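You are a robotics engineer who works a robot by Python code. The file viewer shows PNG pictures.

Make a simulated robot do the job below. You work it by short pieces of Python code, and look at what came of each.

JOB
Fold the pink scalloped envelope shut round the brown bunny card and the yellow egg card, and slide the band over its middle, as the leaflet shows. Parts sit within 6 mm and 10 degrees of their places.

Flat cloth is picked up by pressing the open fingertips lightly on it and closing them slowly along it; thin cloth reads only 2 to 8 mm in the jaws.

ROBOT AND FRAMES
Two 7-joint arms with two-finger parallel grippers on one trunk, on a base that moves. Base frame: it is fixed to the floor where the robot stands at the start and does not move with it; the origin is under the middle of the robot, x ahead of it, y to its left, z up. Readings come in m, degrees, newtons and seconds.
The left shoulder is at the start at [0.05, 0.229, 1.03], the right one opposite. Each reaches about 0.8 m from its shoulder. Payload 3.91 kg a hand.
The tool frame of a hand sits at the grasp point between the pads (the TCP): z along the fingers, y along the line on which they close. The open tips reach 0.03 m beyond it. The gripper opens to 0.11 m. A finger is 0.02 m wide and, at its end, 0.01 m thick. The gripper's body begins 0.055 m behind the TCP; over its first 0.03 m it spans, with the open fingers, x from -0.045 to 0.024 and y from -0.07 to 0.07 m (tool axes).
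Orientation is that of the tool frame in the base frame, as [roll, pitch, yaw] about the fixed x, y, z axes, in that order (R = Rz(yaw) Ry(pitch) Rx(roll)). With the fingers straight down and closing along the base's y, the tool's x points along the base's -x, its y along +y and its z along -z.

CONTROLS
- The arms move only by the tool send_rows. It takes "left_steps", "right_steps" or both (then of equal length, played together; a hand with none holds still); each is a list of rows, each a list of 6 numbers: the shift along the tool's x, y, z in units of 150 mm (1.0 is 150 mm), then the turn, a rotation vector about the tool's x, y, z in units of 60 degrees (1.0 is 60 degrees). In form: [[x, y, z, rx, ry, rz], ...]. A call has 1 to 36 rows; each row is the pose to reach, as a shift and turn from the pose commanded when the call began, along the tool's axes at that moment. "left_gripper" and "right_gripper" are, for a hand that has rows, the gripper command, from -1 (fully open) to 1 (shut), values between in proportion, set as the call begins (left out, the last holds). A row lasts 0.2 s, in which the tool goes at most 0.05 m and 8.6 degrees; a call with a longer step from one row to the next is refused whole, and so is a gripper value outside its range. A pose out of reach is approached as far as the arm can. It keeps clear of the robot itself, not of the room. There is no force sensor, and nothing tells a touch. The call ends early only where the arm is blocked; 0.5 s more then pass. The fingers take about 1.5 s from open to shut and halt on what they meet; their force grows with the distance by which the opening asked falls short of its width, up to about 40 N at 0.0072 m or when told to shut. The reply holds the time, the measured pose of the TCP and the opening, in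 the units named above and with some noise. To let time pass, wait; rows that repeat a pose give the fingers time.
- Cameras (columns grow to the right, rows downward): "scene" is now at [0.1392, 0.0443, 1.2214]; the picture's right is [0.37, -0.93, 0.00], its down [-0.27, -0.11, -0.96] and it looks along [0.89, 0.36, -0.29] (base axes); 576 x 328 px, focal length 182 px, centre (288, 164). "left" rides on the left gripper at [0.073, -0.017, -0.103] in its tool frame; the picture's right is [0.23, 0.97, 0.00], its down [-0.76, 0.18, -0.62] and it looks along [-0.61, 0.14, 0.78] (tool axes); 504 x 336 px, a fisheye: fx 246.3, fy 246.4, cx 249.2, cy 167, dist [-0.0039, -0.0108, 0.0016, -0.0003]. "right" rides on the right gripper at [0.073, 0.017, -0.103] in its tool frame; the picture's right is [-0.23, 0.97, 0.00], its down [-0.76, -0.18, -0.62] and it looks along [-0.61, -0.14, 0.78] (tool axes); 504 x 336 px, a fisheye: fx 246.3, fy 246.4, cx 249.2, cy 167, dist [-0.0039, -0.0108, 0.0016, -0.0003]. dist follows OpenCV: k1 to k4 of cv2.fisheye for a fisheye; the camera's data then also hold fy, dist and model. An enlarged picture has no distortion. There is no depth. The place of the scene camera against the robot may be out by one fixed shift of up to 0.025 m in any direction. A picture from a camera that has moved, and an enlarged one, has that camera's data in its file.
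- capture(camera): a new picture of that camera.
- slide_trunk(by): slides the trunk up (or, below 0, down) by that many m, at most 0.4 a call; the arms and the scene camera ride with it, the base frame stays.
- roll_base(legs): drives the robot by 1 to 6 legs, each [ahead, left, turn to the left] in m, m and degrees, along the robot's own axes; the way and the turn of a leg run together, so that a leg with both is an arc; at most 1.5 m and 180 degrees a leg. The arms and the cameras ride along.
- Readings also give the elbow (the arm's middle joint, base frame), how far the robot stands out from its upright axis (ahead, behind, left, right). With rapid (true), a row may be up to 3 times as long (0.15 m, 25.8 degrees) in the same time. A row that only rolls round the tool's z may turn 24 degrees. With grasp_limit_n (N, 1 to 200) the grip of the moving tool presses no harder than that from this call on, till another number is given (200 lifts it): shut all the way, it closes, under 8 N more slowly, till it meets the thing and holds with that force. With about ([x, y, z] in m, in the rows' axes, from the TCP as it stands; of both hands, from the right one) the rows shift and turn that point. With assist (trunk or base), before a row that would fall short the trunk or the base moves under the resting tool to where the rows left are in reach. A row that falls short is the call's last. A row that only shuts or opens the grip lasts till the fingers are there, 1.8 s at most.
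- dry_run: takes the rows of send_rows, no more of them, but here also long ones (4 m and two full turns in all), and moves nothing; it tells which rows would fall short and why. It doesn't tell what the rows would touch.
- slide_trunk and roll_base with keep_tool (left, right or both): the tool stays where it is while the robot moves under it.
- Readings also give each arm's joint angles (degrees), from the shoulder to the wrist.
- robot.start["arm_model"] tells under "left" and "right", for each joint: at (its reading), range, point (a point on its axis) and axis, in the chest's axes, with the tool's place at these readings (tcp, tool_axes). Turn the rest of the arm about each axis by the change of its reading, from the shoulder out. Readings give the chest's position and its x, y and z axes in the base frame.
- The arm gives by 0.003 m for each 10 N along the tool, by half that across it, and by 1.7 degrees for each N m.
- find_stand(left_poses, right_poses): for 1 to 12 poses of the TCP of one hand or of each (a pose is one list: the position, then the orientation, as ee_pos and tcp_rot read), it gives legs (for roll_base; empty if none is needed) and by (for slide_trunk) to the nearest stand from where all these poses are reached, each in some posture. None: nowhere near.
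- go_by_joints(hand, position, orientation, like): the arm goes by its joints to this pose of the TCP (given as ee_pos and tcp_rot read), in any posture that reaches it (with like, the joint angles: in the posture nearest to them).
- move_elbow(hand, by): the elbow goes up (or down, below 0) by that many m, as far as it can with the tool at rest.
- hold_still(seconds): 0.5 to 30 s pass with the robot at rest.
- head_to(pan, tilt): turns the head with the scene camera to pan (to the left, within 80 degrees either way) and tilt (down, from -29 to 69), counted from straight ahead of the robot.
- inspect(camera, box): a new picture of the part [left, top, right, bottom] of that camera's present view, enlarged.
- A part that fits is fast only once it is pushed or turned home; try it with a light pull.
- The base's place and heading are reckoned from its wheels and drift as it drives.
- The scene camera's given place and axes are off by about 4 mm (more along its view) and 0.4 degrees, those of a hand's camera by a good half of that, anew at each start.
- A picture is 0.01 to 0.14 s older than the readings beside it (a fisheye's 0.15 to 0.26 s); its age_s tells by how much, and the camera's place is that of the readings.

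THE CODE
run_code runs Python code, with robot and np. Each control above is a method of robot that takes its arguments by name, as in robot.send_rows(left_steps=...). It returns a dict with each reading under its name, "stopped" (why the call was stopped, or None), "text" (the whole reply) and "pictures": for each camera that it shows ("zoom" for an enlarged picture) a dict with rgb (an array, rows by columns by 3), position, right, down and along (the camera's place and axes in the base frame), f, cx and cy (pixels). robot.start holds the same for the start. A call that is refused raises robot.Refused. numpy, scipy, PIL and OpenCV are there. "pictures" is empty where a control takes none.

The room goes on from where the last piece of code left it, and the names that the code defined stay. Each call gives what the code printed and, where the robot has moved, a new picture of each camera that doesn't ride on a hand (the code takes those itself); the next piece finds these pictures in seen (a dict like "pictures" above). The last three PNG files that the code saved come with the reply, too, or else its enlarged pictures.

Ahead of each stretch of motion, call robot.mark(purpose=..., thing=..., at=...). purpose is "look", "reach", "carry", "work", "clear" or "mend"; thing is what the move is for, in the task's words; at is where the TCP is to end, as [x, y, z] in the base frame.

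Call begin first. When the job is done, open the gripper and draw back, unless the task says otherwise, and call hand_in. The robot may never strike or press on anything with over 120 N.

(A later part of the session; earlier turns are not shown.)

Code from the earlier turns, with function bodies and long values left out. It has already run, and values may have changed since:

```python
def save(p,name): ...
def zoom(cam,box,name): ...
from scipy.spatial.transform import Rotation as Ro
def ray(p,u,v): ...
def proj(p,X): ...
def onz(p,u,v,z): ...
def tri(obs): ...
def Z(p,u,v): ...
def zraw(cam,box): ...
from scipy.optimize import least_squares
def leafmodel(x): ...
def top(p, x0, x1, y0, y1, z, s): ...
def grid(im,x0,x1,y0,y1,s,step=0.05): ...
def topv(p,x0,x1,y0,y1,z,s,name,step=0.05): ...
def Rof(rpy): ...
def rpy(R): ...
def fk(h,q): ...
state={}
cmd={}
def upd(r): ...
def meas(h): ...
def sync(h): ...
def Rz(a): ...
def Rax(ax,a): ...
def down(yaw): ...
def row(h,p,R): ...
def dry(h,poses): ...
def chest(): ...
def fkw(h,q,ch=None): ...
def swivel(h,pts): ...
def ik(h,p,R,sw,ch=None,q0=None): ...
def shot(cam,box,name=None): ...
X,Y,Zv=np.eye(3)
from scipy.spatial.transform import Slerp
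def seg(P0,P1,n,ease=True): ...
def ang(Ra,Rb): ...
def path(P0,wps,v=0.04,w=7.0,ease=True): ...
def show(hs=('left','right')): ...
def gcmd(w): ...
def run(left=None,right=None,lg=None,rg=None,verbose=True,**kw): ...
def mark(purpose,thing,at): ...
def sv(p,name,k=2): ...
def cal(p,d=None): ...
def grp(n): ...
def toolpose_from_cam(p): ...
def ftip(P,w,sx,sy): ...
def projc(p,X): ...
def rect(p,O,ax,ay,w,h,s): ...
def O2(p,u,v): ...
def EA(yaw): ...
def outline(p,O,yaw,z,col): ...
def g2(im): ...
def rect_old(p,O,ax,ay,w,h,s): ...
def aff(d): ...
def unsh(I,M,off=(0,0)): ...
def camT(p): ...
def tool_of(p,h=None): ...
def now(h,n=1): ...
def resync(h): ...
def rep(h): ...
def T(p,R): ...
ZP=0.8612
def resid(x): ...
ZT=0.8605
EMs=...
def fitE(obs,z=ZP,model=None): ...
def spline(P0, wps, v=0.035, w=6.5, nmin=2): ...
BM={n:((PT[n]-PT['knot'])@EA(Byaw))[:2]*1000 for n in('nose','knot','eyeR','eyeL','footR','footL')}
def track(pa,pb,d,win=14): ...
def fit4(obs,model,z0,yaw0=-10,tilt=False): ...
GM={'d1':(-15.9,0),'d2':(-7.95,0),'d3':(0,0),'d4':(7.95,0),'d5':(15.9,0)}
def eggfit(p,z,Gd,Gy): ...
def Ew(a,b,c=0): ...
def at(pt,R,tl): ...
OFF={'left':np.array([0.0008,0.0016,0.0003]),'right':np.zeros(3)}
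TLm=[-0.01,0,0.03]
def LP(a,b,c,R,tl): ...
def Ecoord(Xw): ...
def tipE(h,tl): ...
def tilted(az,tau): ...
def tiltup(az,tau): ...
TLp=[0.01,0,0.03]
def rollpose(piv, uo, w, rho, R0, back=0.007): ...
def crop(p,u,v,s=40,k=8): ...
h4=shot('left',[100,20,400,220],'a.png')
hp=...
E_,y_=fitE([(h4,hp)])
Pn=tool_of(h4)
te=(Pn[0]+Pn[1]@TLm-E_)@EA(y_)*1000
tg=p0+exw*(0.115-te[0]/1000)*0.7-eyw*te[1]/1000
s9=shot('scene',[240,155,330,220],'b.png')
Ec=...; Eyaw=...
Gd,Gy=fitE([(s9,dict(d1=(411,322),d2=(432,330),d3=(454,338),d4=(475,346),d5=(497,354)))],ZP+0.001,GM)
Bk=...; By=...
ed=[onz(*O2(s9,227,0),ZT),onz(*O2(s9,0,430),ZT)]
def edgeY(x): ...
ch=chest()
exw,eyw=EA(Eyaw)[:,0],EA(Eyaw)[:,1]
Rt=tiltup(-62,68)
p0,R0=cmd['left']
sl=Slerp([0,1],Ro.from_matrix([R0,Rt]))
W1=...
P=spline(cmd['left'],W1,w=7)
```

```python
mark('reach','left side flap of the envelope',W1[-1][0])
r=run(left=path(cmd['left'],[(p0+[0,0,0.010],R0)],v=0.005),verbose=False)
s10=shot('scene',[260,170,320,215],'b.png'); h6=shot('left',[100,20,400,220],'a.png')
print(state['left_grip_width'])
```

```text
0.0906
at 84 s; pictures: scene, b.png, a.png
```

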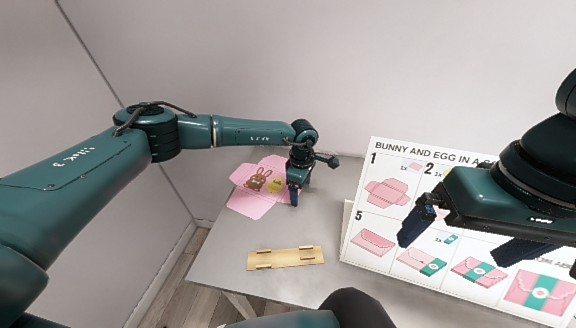

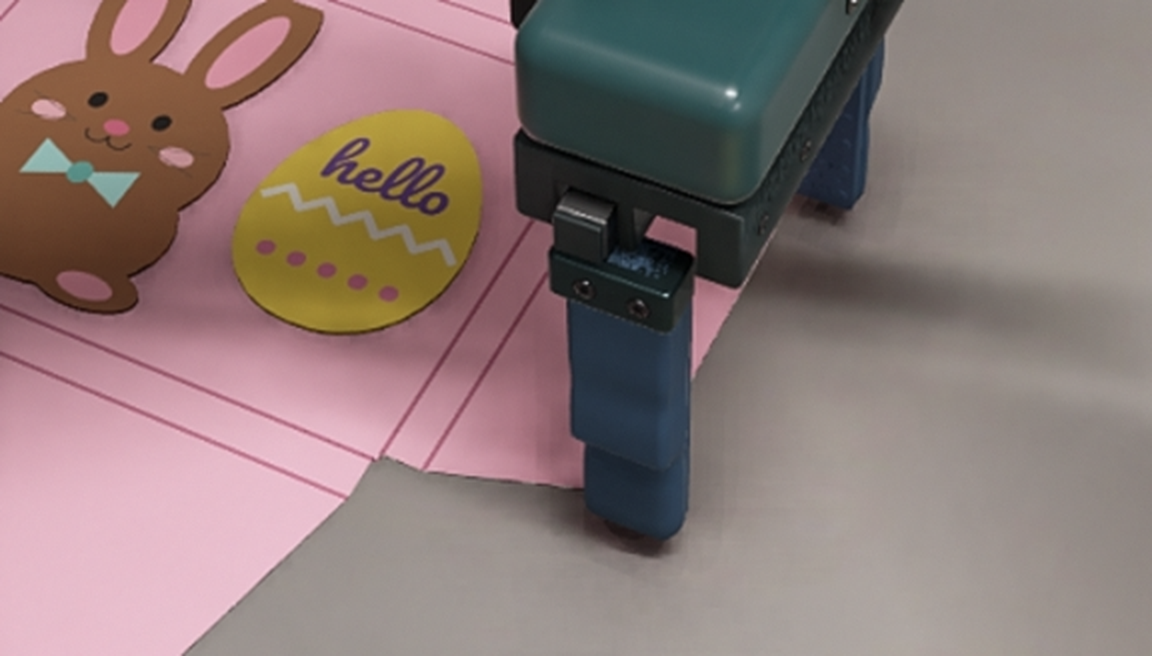

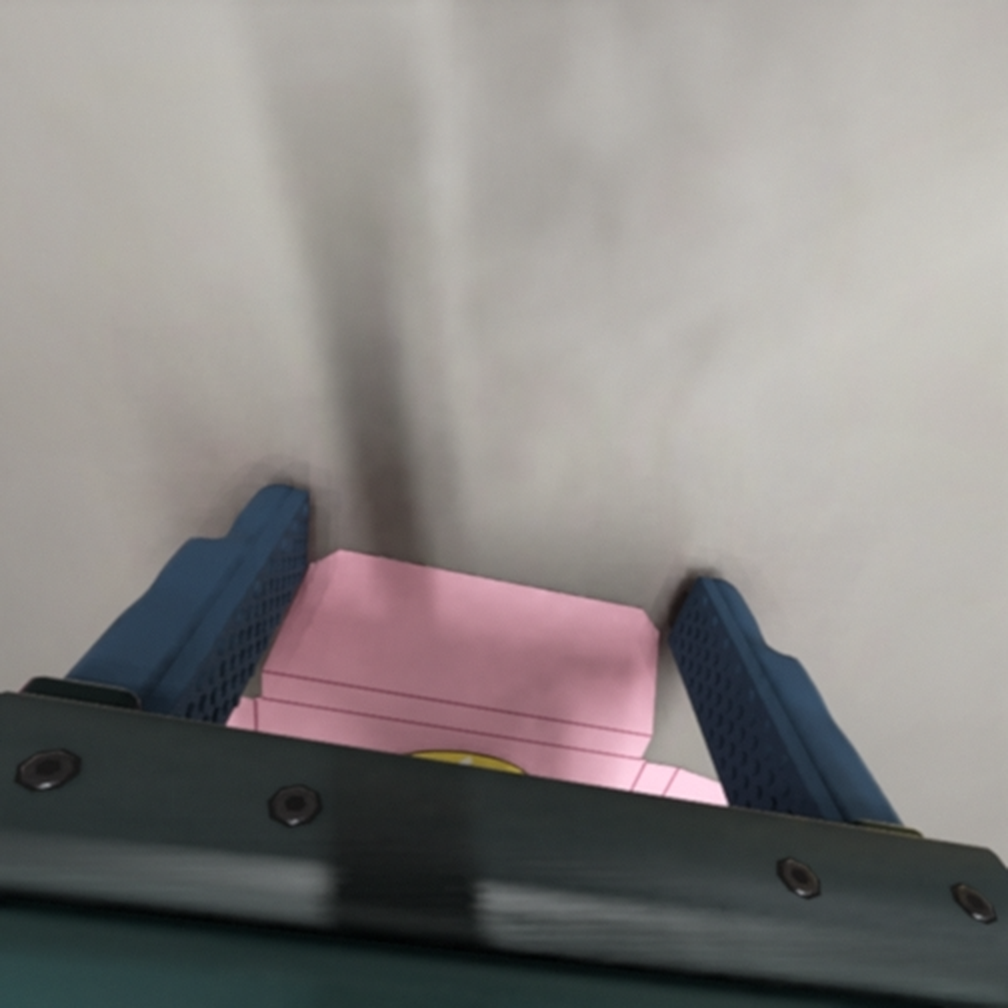

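```python
P=spline(cmd['left'],W1[1:],w=7)
r=run(left=P,lg=0.0,grasp_limit_n=20); rep('left'); print(tipE('left',TLp))
s11=shot('scene',[195,140,305,220],'b.png'); h7=shot('left',[100,0,400,200],'a.png')
```

```text
t 87.3 chest [0.3087, 0.4723, 1.2002]
left p [0.8644 0.745  0.853 ] err mm [-0.2 -1.1 -0.2] rpy [-180.0, -68.1, -61.7] rerr [-0.09 -0.05  0.3 ] w 0.0066 q [36.6, 59.5, -62.6, 68.9, -20.7, 44.1, -107.7] el [0.52, 0.9415, 1.0689]
left cam-pose [0.8628 0.7446 0.8523] err mm [-1.9 -1.5 -0.8] rerr [-0.18 -0.19  0.19]
[-112.8575  -23.1276   -9.8965]
at 87 s; pictures: scene, b.png, a.png
```

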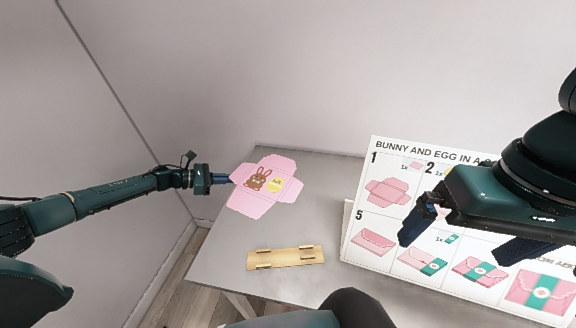

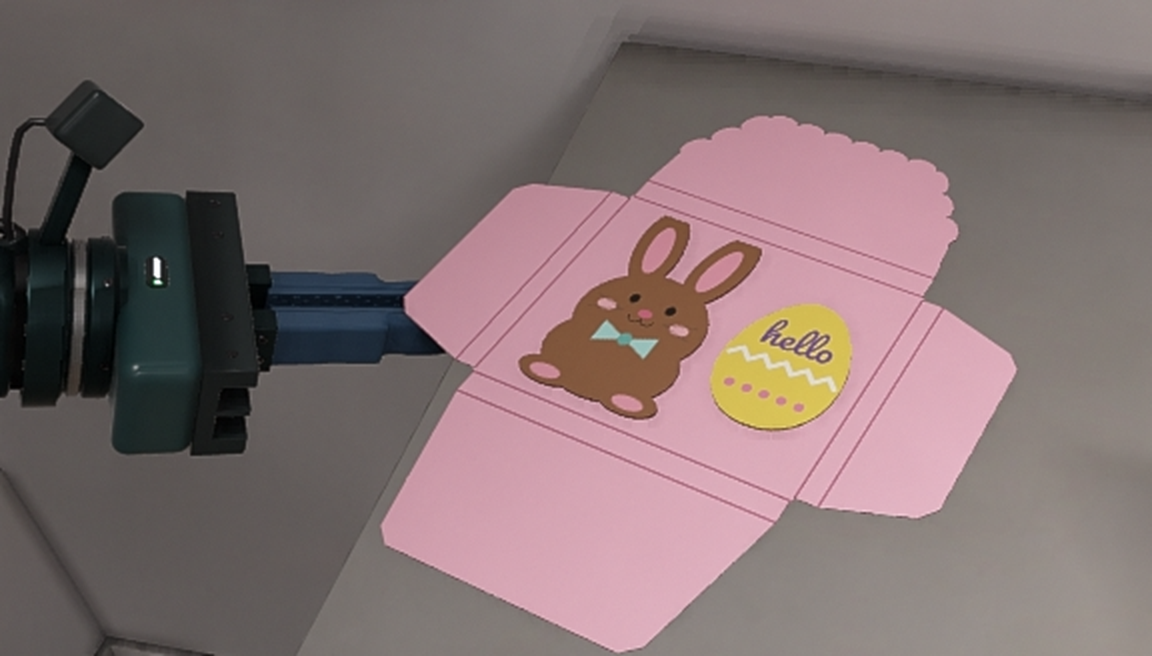

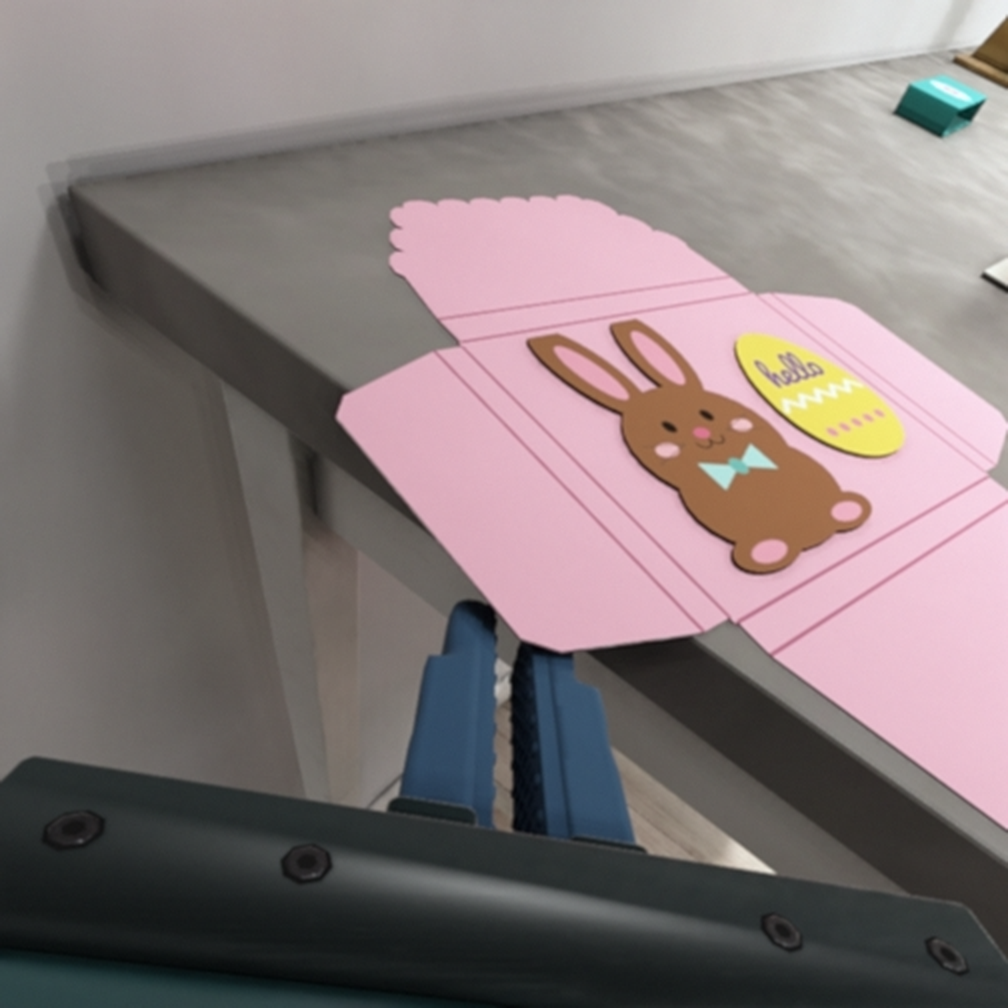

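```python
OFF['left']=np.array([0.0,0.0,0.0])
mark('work','left side flap of the envelope',LP(-107,-22,19,Rt,TLp)[0])
P=spline(cmd['left'],[LP(-114.5,-22,0,Rt,TLp),LP(-112,-22,10,Rt,TLp),LP(-107,-22,19,Rt,TLp)],v=0.005)
r=run(left=P); rep('left'); print(tipE('left',TLp))
s11=shot('scene',[195,140,305,220],'b.png'); h7=shot('left',[100,0,400,200],'a.png')
```

```text
t 89.2 chest [0.3087, 0.4722, 1.2002]
left p [0.8623 0.7371 0.8813] err mm [ 0.3 -1.2 -0.2] rpy [-179.7, -68.2, -62.3] rerr [-0.12 -0.19 -0.02] w 0.0001 q [38.4, 62.8, -63.1, 75.1, -22.3, 41.7, -103.3] el [0.5144, 0.9535, 1.0838]
left cam-pose [0.8613 0.7364 0.8811] err mm [-0.7 -1.9 -0.4] rerr [-0.11 -0.23 -0.01]
[-104.9871  -21.9644   18.712 ]
at 89 s; pictures: scene, b.png, a.png
```

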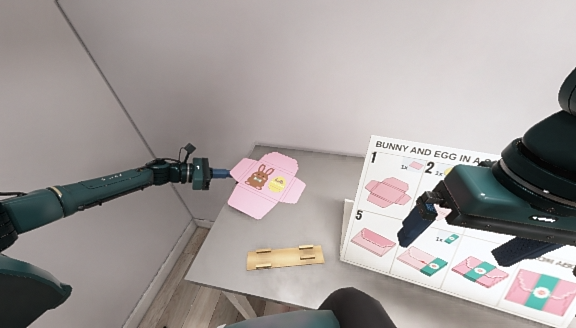

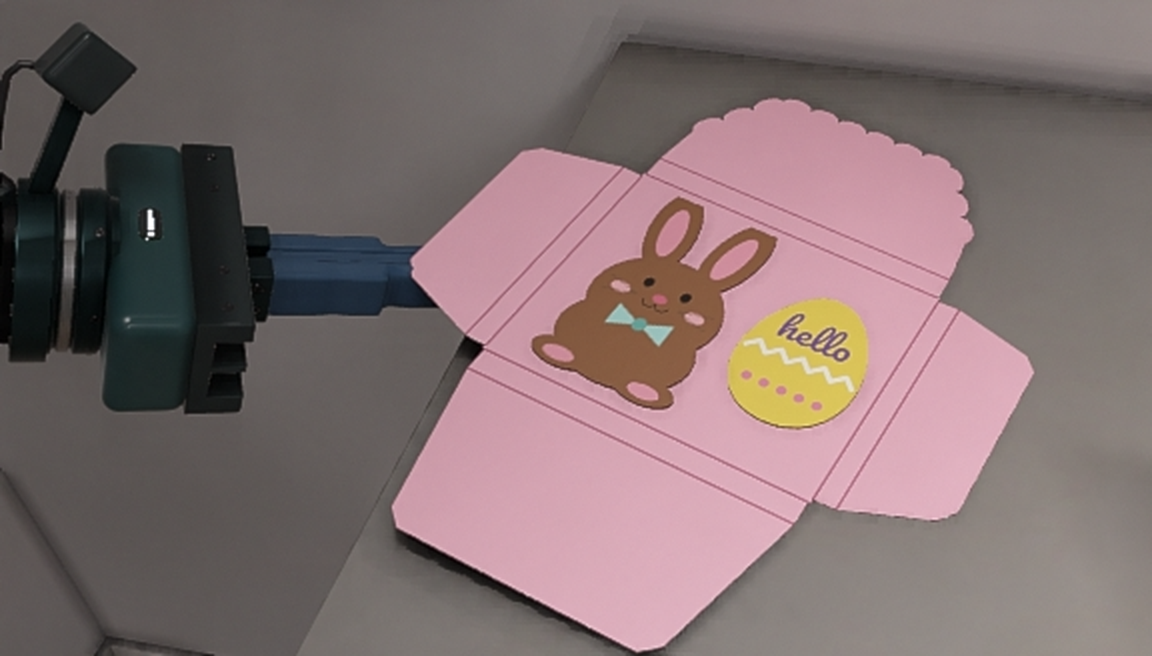

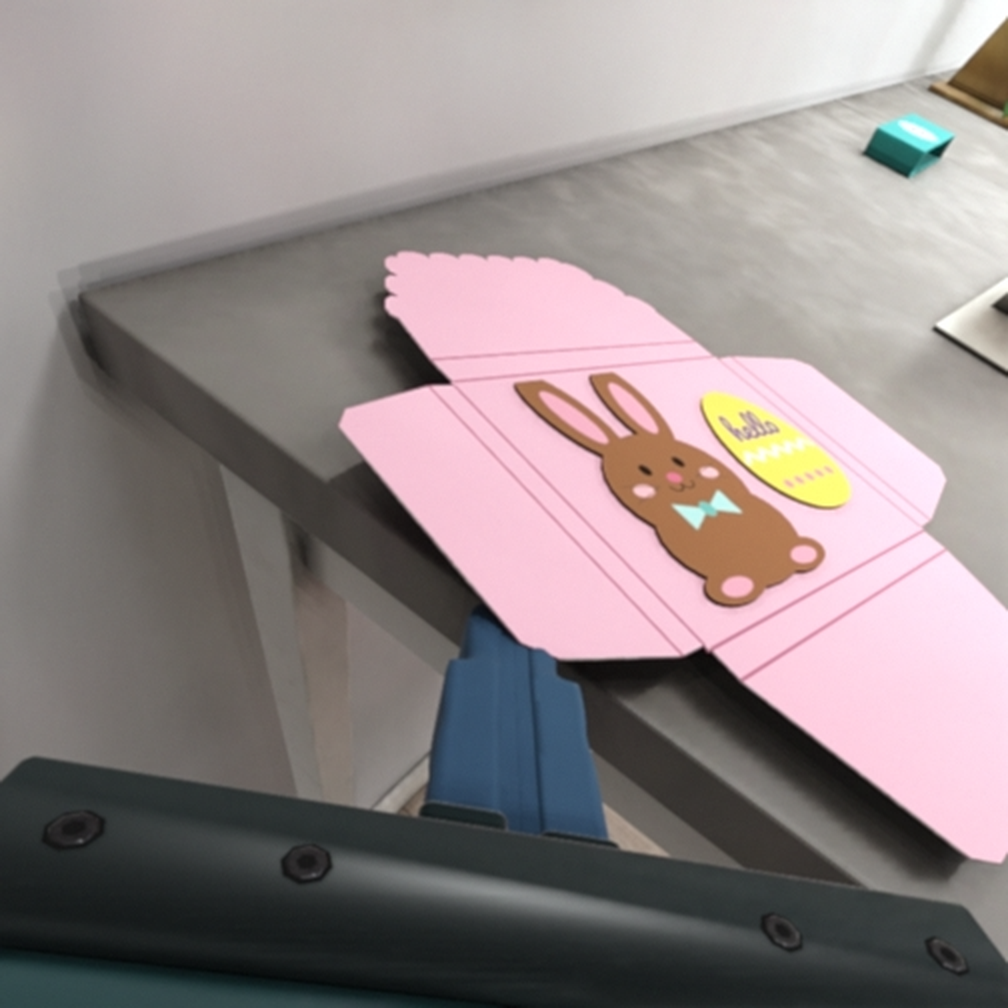

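```python
def horiz(az,camleft=True):
    z=Rz(az)@X; x=Rz(az+90)@X*(1 if camleft else -1); return np.array([x,np.cross(z,x),z]).T
Rq=horiz(-65); TIP=[0,0,0.03]
mark('reach','left side flap of the envelope',LP(-135,-50,0.5,Rq,TIP)[0])
P=spline(cmd['left'],[LP(-112,-22,9,Rt,TLp),LP(-117,-23,-3,Rt,TLp),LP(-124,-28,-11,Rt,TLp)],v=0.007)
P2=spline(P[-1],[LP(-148,-52,-10,Rt@Rz(12),TLp),LP(-150,-56,0.5,Rq,TIP)],w=7)
print(ang(Rt,Rq),len(P+P2),dry('left',P+P2))
r=run(left=P+P2[:4],verbose=False)
r=run(left=P2[4:],lg=0.024); rep('left')
s12=shot('scene',[195,140,305,220],'b.png'); h8=shot('left',[100,0,400,200],'a.png')
```

```text
91.560970935361 25 every row is in reach
t 95.0 chest [0.3088, 0.4722, 1.2001]
left p [0.8467 0.789  0.8614] err mm [-0.1 -0.6  0.4] rpy [90.0, -0.2, 24.9] rerr [ 0.08 -0.18 -0.1 ] w 0.0241 q [36.0, 53.2, -67.1, 45.9, 5.2, 74.6, -38.6] el [0.5299, 0.9181, 1.0425]
left cam-pose [0.8466 0.7891 0.8614] err mm [-0.2 -0.5  0.4] rerr [ 0.19 -0.09 -0.02]
at 95 s; pictures: scene, b.png, a.png
```

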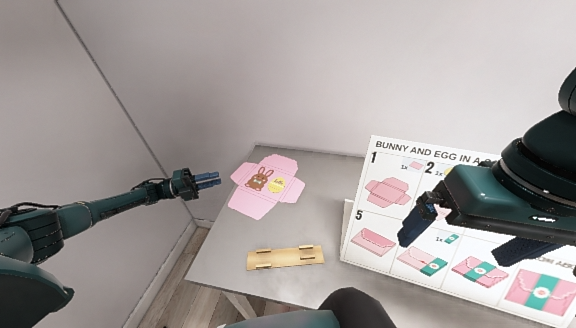

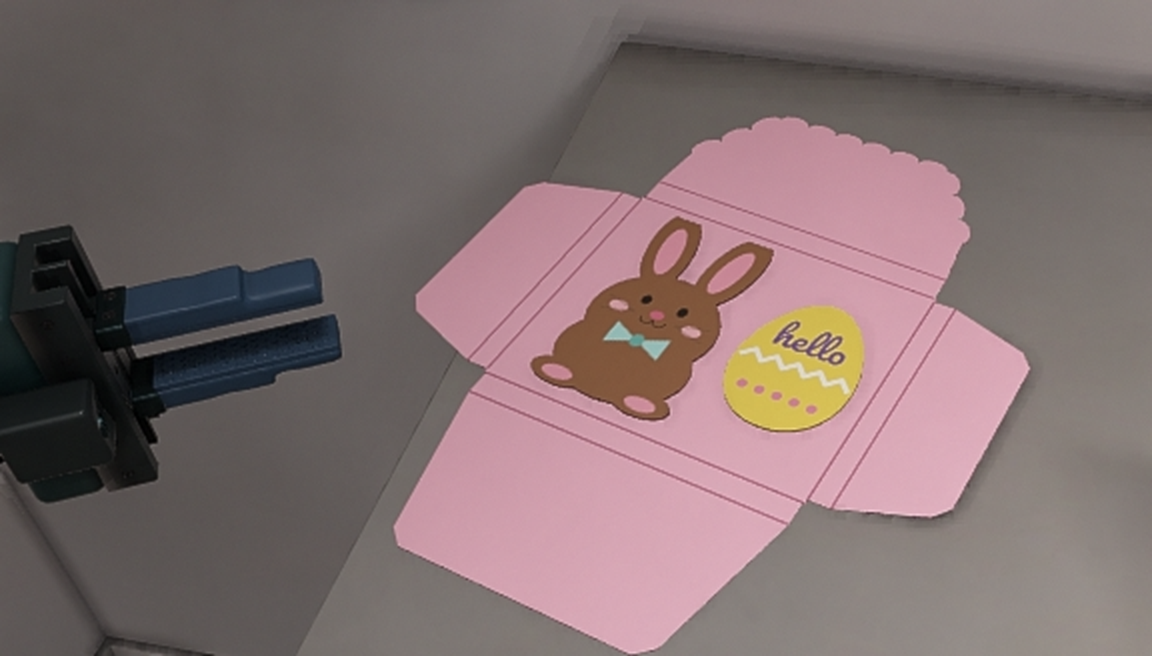

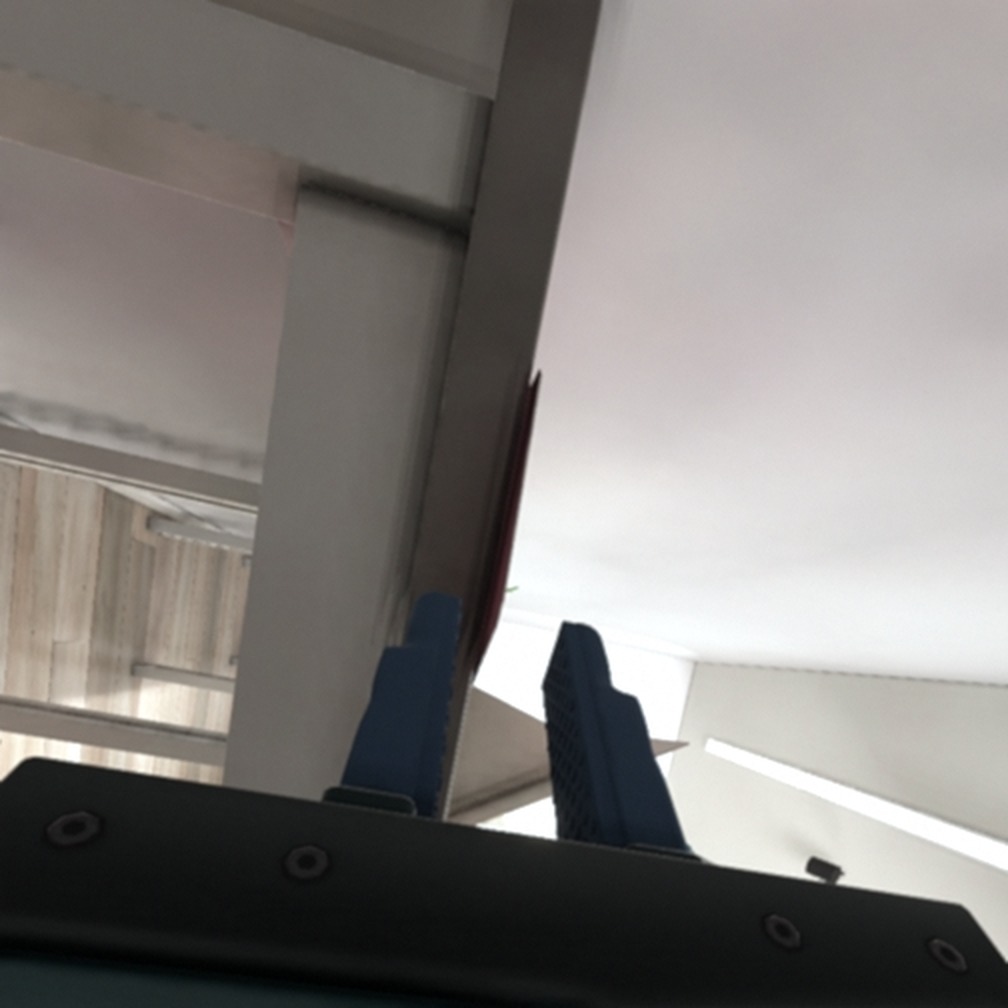

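```python
FL={'R':(np.array([1,0,0.]),75,10),'L':(np.array([-1,0,0.]),75,10),'B':(np.array([0,-1,0.]),59,12.1),'T':(np.array([0,1,0.]),59,13.2)}
def whichflap(n):
    if n[:2] in('rf','gR'): return 'R'
    if n[:2] in('lf','gL'): return 'L'
    if n[:2] in('bf','gB'): return 'B'
    if n[:2] in('tf','gT'): return 'T'
def folded(n,angs):
    m=np.r_[EMs[n],0.]; f=whichflap(n)
    if f is None or f not in angs: return m
    u,h,g=FL[f]; a,b=np.radians(angs[f]); s=m@u; side=m-u*s
    return side+u*(h+g*np.cos(a)+(s-h-g)*np.cos(a+b))+Zv*(g*np.sin(a)+(s-h-g)*np.sin(a+b))
def fitfold(obs,flaps,init=None,free_z=False):
    def f(t):
        angs={k:t[6+2*i:8+2*i] for i,k in enumerate(flaps)}; o=[]
        A=EA(t[2])@Ro.from_rotvec(np.radians([t[4],t[5],0])).as_matrix()
        for p,d in obs:
            M=np.array([folded(n,angs) for n in d])/1000
            o+=list((projc(p,M@A.T+[t[0],t[1],ZP+t[3]/1000])*2-0.5-np.array(list(d.values()),float)).ravel())
        o+=list(t[3:6]*(0.05 if free_z else 5))
        return np.array(o)
    t0=np.r_[Ec[:2],Eyaw,0,0,0,np.ravel([(init or {}).get(k,(1,1)) for k in flaps])]
    s=least_squares(f,t0,x_scale=[1e-3,1e-3]+[1]*(len(t0)-2)); sd=np.sqrt(np.diag(np.linalg.pinv(s.jac.T@s.jac)))
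    print('centre',s.x[:2],'yaw %.2f'%s.x[2],'dz,tilts',np.round(s.x[3:6],2),'rms %.2f'%np.sqrt(np.mean(s.fun**2)))
    for i,k in enumerate(flaps): print(k,'inner,outer',np.round(s.x[6+2*i:8+2*i],1),'+-',np.round(sd[6+2*i:8+2*i],1),'tip',np.round(folded({'R':'rf1','L':'lf1','B':'bf1','T':'gTL'}[k],{k:s.x[6+2*i:8+2*i]}),1))
    return np.r_[s.x[:2],ZP],s.x[2]
sp=dict(BR=(805,501),BL=(484,369),TL=(644,197),TR=(935,300),gBR=(787,524),gBL=(470,392),gTL=(661,182),gTR=(945,279),gRb=(833,508),gRt=(954,309),gLb=(470,360),gLt=(623,192),
rf0=(929,517),rf1=(951,511),rf2=(1030,368),rf3=(1022,350),lf0=(416,303),lf1=(416,288),lf2=(527,186),lf3=(545,182),bf2=(398,544),bf3=(393,526),bf1=(632,654),bf0=(659,649))
Ec,Eyaw=fitfold([(s12,sp)],['R','L'])
z1=shot('scene',[270,172,312,210],'a.png')
z2=shot('left',[215,60,295,160],'b.png')
```

```text
centre [0.8609 0.597 ] yaw -20.20 dz,tilts [-0.09  0.1   0.07] rms 1.41
R inner,outer [1.2 1.5] +- [2.9 3.4] tip [127.  -39.    2.2]
L inner,outer [-1.8  8.4] +- [2.7 3.3] tip [-126.7  -39.     4.5]
at 95 s; pictures: a.png, b.png
```

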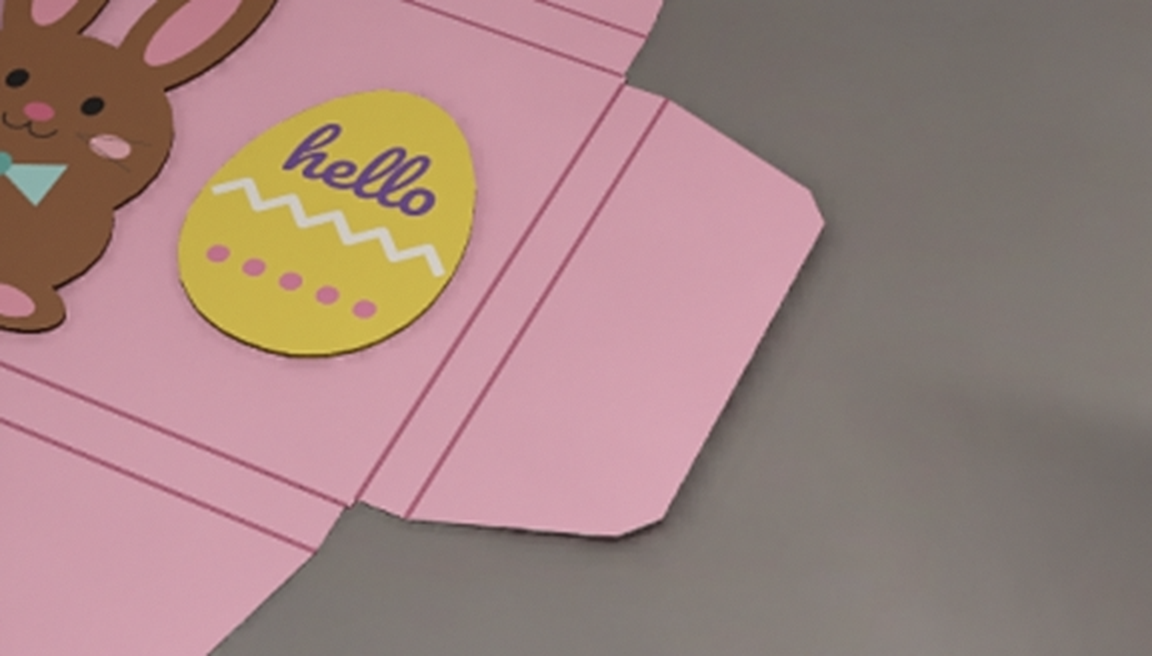

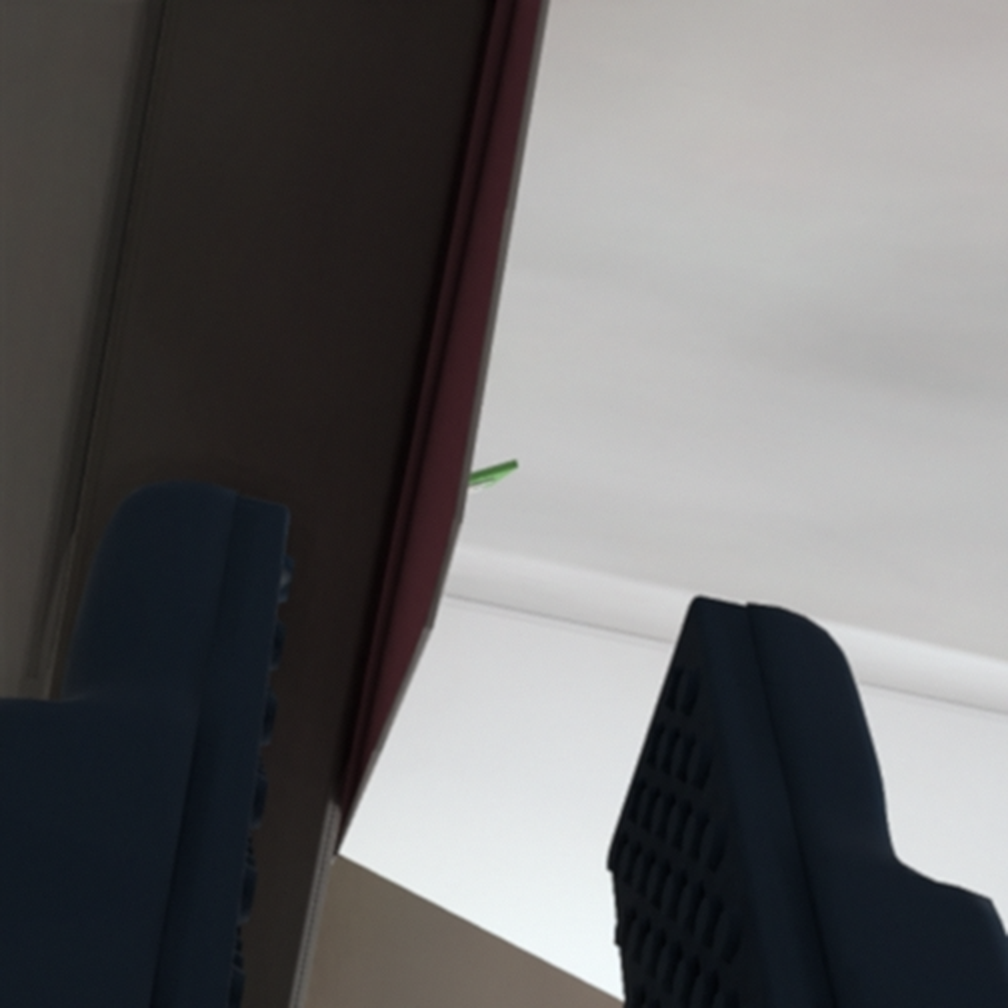

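```python
def Ax(): return EA(Eyaw)
def flapframe(f,a,b,lift=0):
    # world frame of flap f: origin on the outer crease, columns: along flap, along crease, normal (inner face)
    u,h,g=FL[f]; uw=Ax()@u; ar,tr=np.radians(a),np.radians(a+b)
    O=np.r_[Ec[:2],ZP-0.0003]+uw*(h+g*np.cos(ar))/1000+Zv*(g*np.sin(ar)+lift)/1000
    d=uw*np.cos(tr)+Zv*np.sin(tr); n=-uw*np.sin(tr)+Zv*np.cos(tr)
    return T(O,np.array([d,np.cross(n,d),n]).T)
def unT(M): return (M[:3,3].copy(),M[:3,:3].copy())
tipw=np.array([0.875,0.7102,ZP-0.0003]); print(Ecoord(tipw))
G0=np.linalg.inv(flapframe('L',0,0))@T(*at(tipw,Rq,TIP))
Pg=unT(flapframe('L',2,4)@G0)
fold=[unT(flapframe('L',min(th,90) if th>20 else 2+(th-6)*18/14,th-(min(th,90) if th>20 else 2+(th-6)*18/14))@G0) for th in np.arange(10,101,5.)]
mark('reach','left side flap of the envelope',Pg[0])
P=path(cmd['left'],[(Pg[0]-Pg[1][:,2]*0.012,Pg[1],0.015),(Pg[0],Pg[1],0.005)])
print(len(P),dry('left',P+fold))
r=run(left=P,lg=0.012); rep('left')
s13=shot('scene',[205,150,275,200],'b.png'); z2=shot('left',[205,60,305,180],'a.png')
```

```text
[-111.1442  -25.8698    0.4   ]
8 every row is in reach
t 97.1 chest [0.3088, 0.4723, 1.2001]
left p [0.8626 0.7353 0.8661] err mm [ 0.4 -1.8 -0.1] rpy [94.3, -4.4, 24.7] rerr [ 0.12 -0.11 -0.14] w 0.012 q [37.8, 53.8, -67.4, 57.0, 1.3, 60.9, -40.5] el [0.5353, 0.9208, 1.0469]
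left cam-pose [0.8626 0.7372 0.8656] err mm [ 0.3  0.1 -0.5] rerr [ 0.24 -0.09 -0.03]
at 97 s; pictures: scene, b.png, a.png
```

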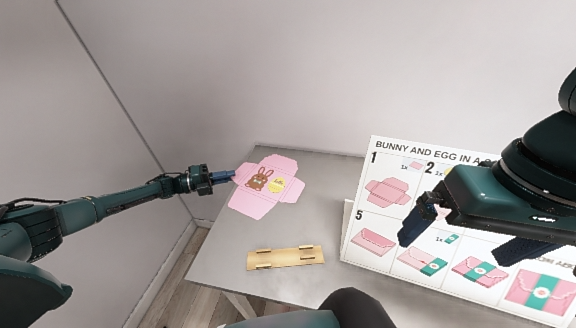

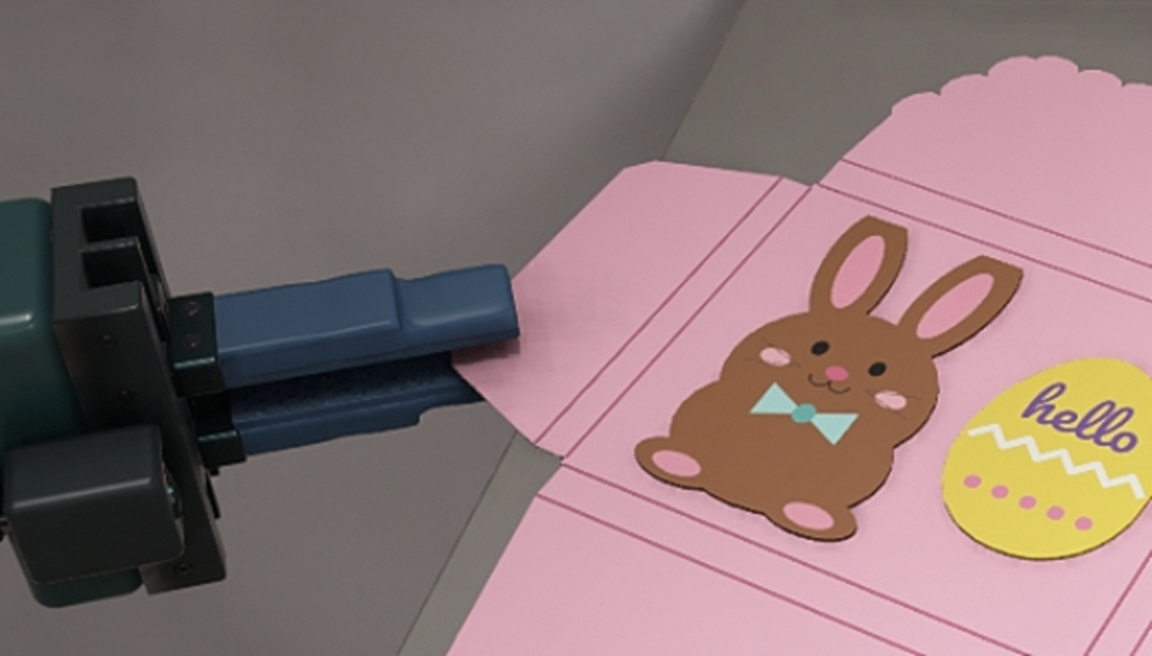

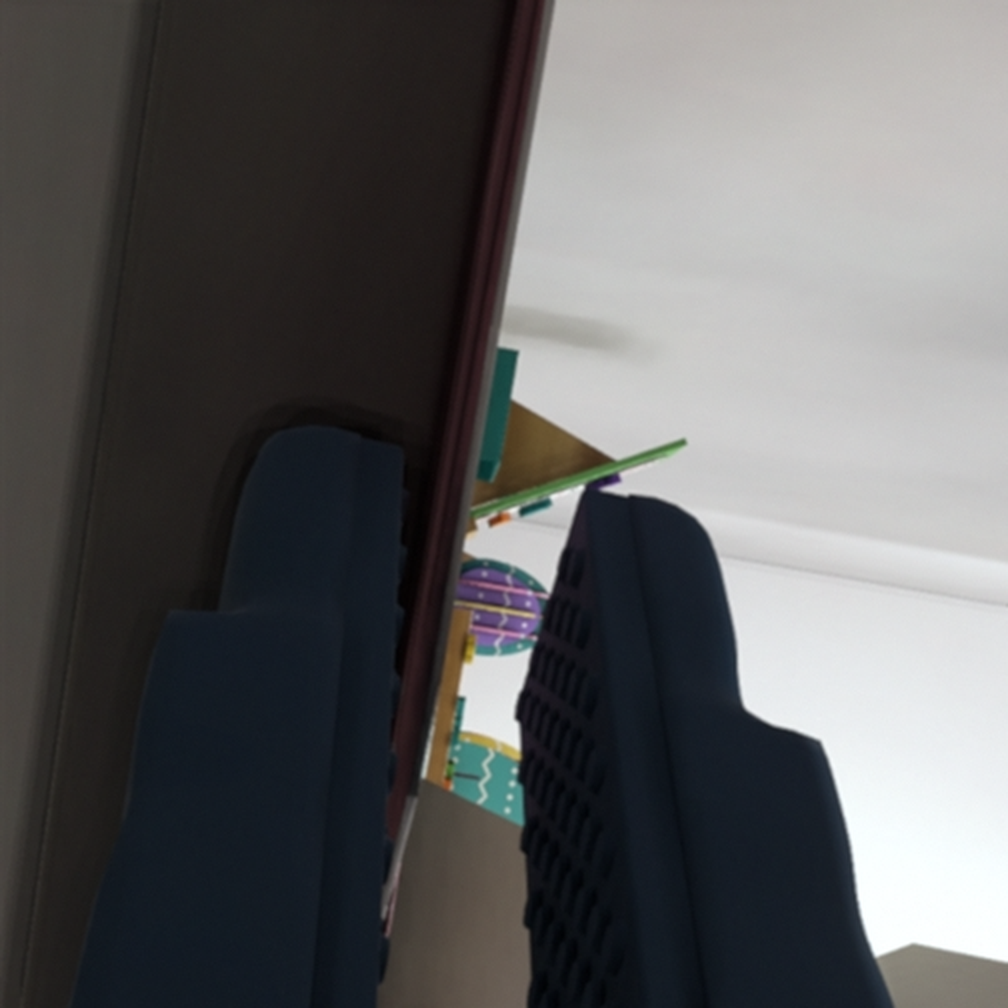

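```python
mark('work','left side flap of the envelope',fold[10][0])
r=run(left=[cmd['left']],lg=0.0,grasp_limit_n=12)
r=run(left=fold[:11]); rep('left')
s14=shot('scene',[205,140,305,220],'b.png'); z2=shot('left',[100,0,400,200],'a.png')
z1=shot('scene',[222,168,258,194],'c.png')
```

```text
t 102.2 chest [0.3088, 0.4722, 1.2001]
left p [0.8627 0.7352 0.8662] err mm [ 0.5 -1.9  0. ] rpy [94.2, -4.4, 24.7] rerr [ 0.03 -0.15 -0.15] w 0.0006 q [37.8, 53.8, -67.3, 57.1, 1.4, 60.9, -40.4] el [0.5353, 0.9208, 1.0469]
t 104.9 chest [0.309, 0.4739, 1.199]
left p [0.852  0.7114 0.9116] err mm [-0.4  0.9  1.1] rpy [140.8, -38.1, 6.6] rerr [ 0.12 -0.17  0.16] w 0.0007 q [82.1, 70.1, -112.8, 99.9, -63.5, 10.6, -0.5] el [0.53, 0.9673, 1.1747]
left cam-pose [0.8528 0.7103 0.9107] err mm [ 0.4 -0.2  0.2] rerr [ 0.04 -0.21  0.24]
at 105 s; pictures: scene, b.png, a.png, c.png
```

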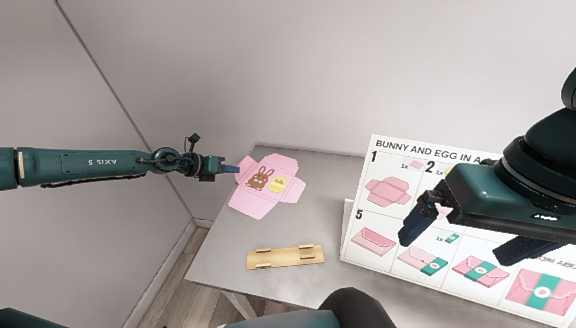

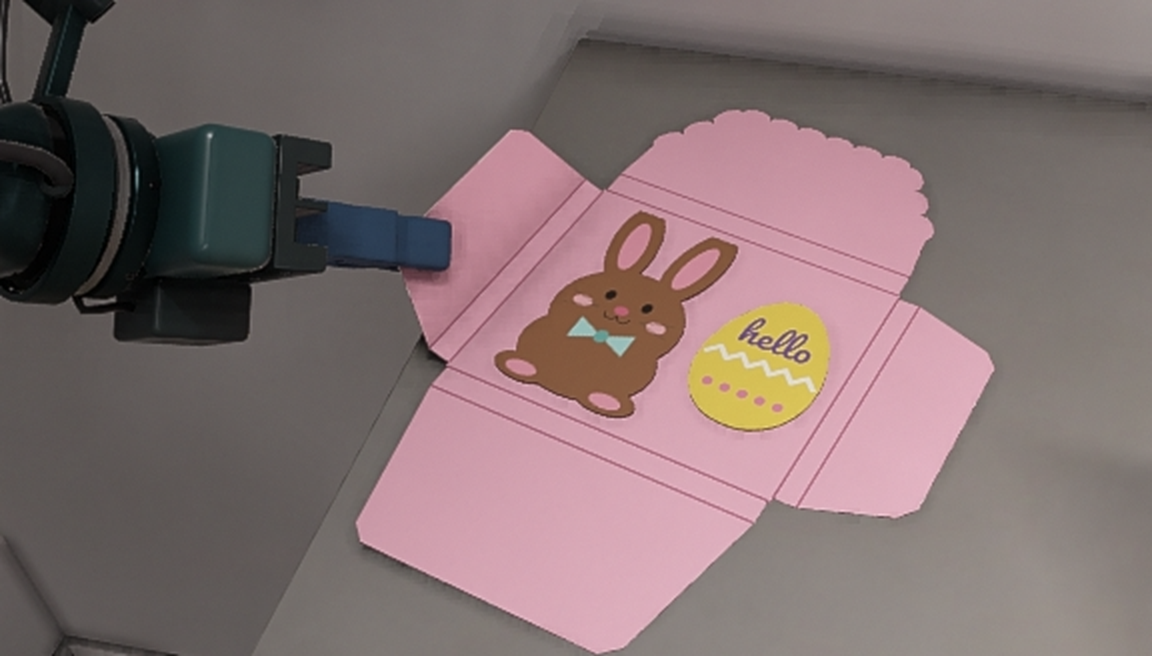

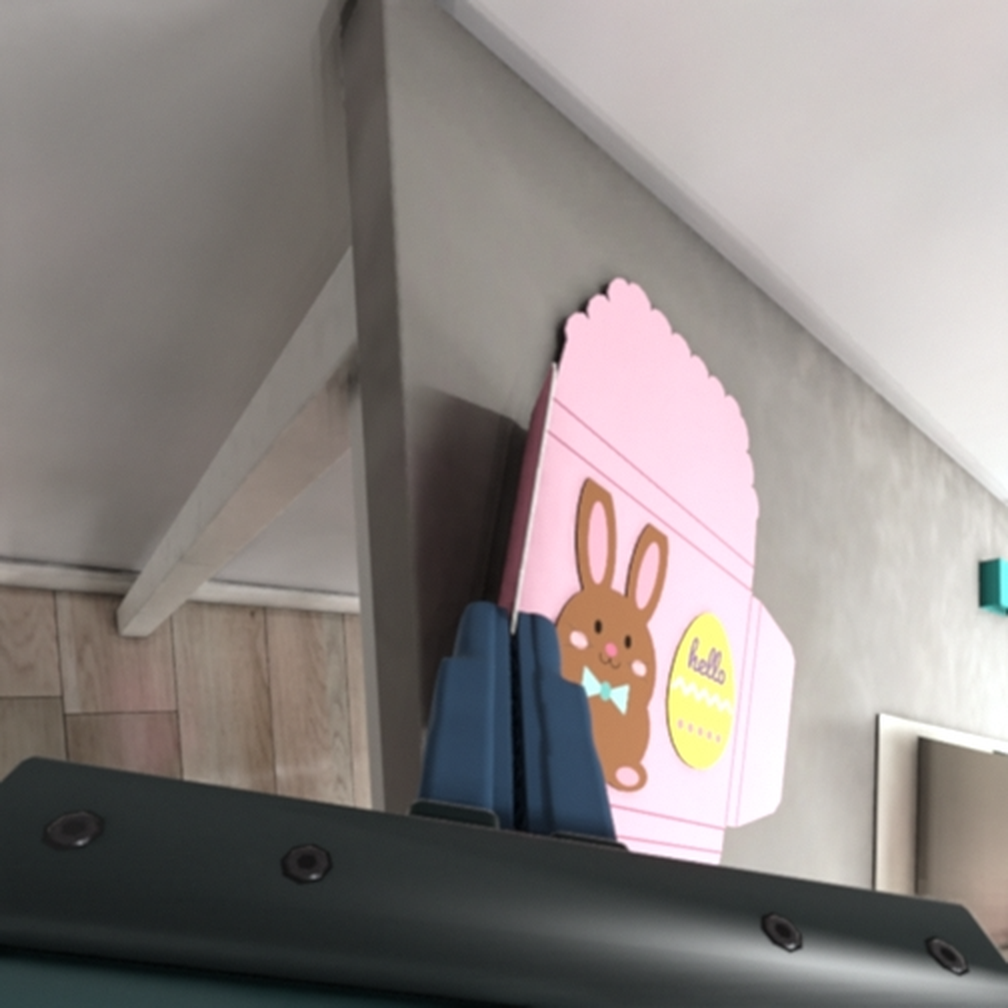

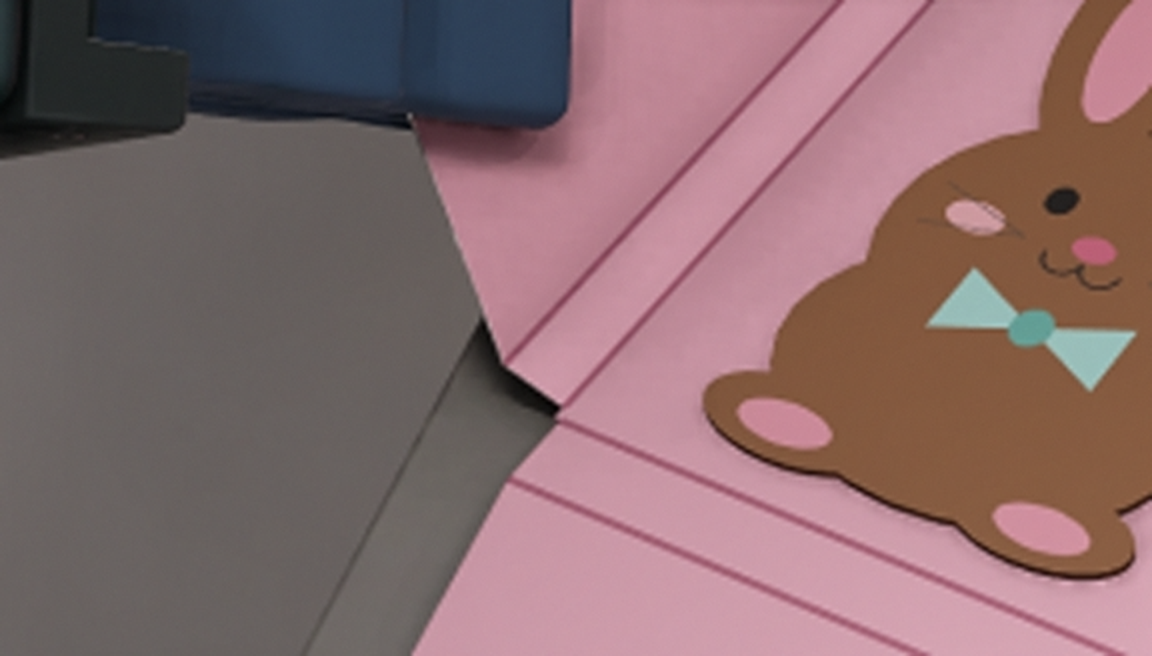

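```python
EMs['iLb']=(-75,-57.6); EMs['iLt']=(-75,57.6); EMs['iRb']=(75,-57.6); EMs['iRt']=(75,57.6)
sp=dict(BR=(770,500),TL=(606,190),TR=(900,297),gBR=(753,523),gBL=(432,387),gTL=(624,174),gTR=(910,276),gRb=(798,507),gRt=(919,306),gLt=(585,180),
rf0=(895,518),rf1=(918,510),rf2=(994,367),rf3=(986,349),lf2=(511,130),lf3=(526,130),bf2=(361,541),bf3=(356,523),bf1=(596,653),bf0=(623,648))
E_,y_=fitfold([(s14,sp),(z1,dict(gLb=(506,365),iLb=(562,408),gBL=(508,480)))],['R','L'],init={'L':(30,30)},free_z=True)
Gd,Gy=fitE([(s14,dict(d1=(707,380),d2=(724,387),d3=(742,394),d4=(760,401),d5=(777,408)))],ZP+0.002,GM)
Bk,By=fitE([(s14,dict(nose=(621,312),knot=(600,336),eyeR=(647,309),eyeL=(611,295),footR=(604,401),footL=(520,368)))],ZP+0.004,BM)
print((Gd-E_)@EA(y_)*1000,(Bk-E_)@EA(y_)*1000)
q=np.array(state['left_joint angles'])
for th,Pf in zip(np.arange(10,101,5.)[10:],fold[10:]):
    q,c=ik('left',Pf[0],Pf[1],swivel('left',fkw('left',state['left_joint angles'])[2]),q0=q); print(th,np.round(q))
```

```text
centre [0.8595 0.5948] yaw -19.96 dz,tilts [2.32 0.42 1.08] rms 1.13
R inner,outer [0.6 1.6] +- [3.1 3.6] tip [127.  -39.    1.7]
L inner,outer [24.  34.1] +- [1.7 2. ] tip [-106.3  -39.    39.8]
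centre [0.8277 0.5632] yaw -20.79 max res mm 0.38
centre [0.8507 0.6262] yaw -19.94 max res mm 0.39
[ 40.6313 -19.1145   2.    ] [-26.4333 -19.0025   4.    ]
60.0 [  82.   70. -113.  100.  -63.   11.   -1.]
65.0 [  86.   70. -116.  103.  -95.   11.   28.]
70.0 [  88.   69. -118.  106. -119.   14.   50.]
75.0 [  90.   68. -120.  108. -133.   19.   62.]
80.0 [  91.   67. -121.  110. -142.   24.   69.]
85.0 [  92.   65. -122.  112. -148.   30.   73.]
90.0 [  92.   63. -122.  114. -153.   36.   75.]
95.0 [  92.   61. -122.  115. -156.   41.   75.]
100.0 [  92.   59. -122.  116. -158.   47.   76.]
at 105 s; pictures: none, as the robot has not moved
```

```python
def foldpose(f,G,a,b,lift=0): return unT(flapframe(f,a,b,lift)@G)
P=[foldpose('L',G0,min(th,75),th-min(th,75),-1.0) for th in (64,68,72,76,80,84,88,90)]
mark('work','left side flap of the envelope',P[-1][0])
print(dry('left',P))
r=run(left=P); 
s15a=shot('scene',[205,140,305,220])
mark('clear','left side flap of the envelope',P[-1][0]-P[-1][1][:,2]*0.04)
r=run(left=[cmd['left']],lg=0.022); rep('left')
s15=shot('scene',[205,140,305,220],'b.png'); z2=shot('left',[100,0,400,200],'a.png')
z1=shot('scene',[222,168,258,194],'c.png')
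```

```text
every row is in reach
t 106.8 chest [0.309, 0.4738, 1.1986]
left p [0.8433 0.6852 0.9156] err mm [-0.1 -0.9 -1.2] rpy [-179.9, -45.2, -20.3] rerr [ 0.07 -0.02 -0.03] w 0.0006 q [82.7, 65.5, -110.3, 113.8, -150.2, 37.7, 67.5] el [0.5524, 0.9505, 1.1752]
t 107.6 chest [0.309, 0.4738, 1.1986]
left p [0.8433 0.6852 0.9156] err mm [-0.1 -0.9 -1.2] rpy [-179.9, -45.2, -20.3] rerr [ 0.07 -0.02 -0.03] w 0.0218 q [82.7, 65.5, -110.3, 113.8, -150.1, 37.7, 67.5] el [0.5524, 0.9505, 1.1752]
left cam-pose [0.8436 0.6861 0.9171] err mm [0.1 0.  0.3] rerr [ 0.07 -0.2   0.19]
at 108 s; pictures: scene, b.png, a.png, c.png
```

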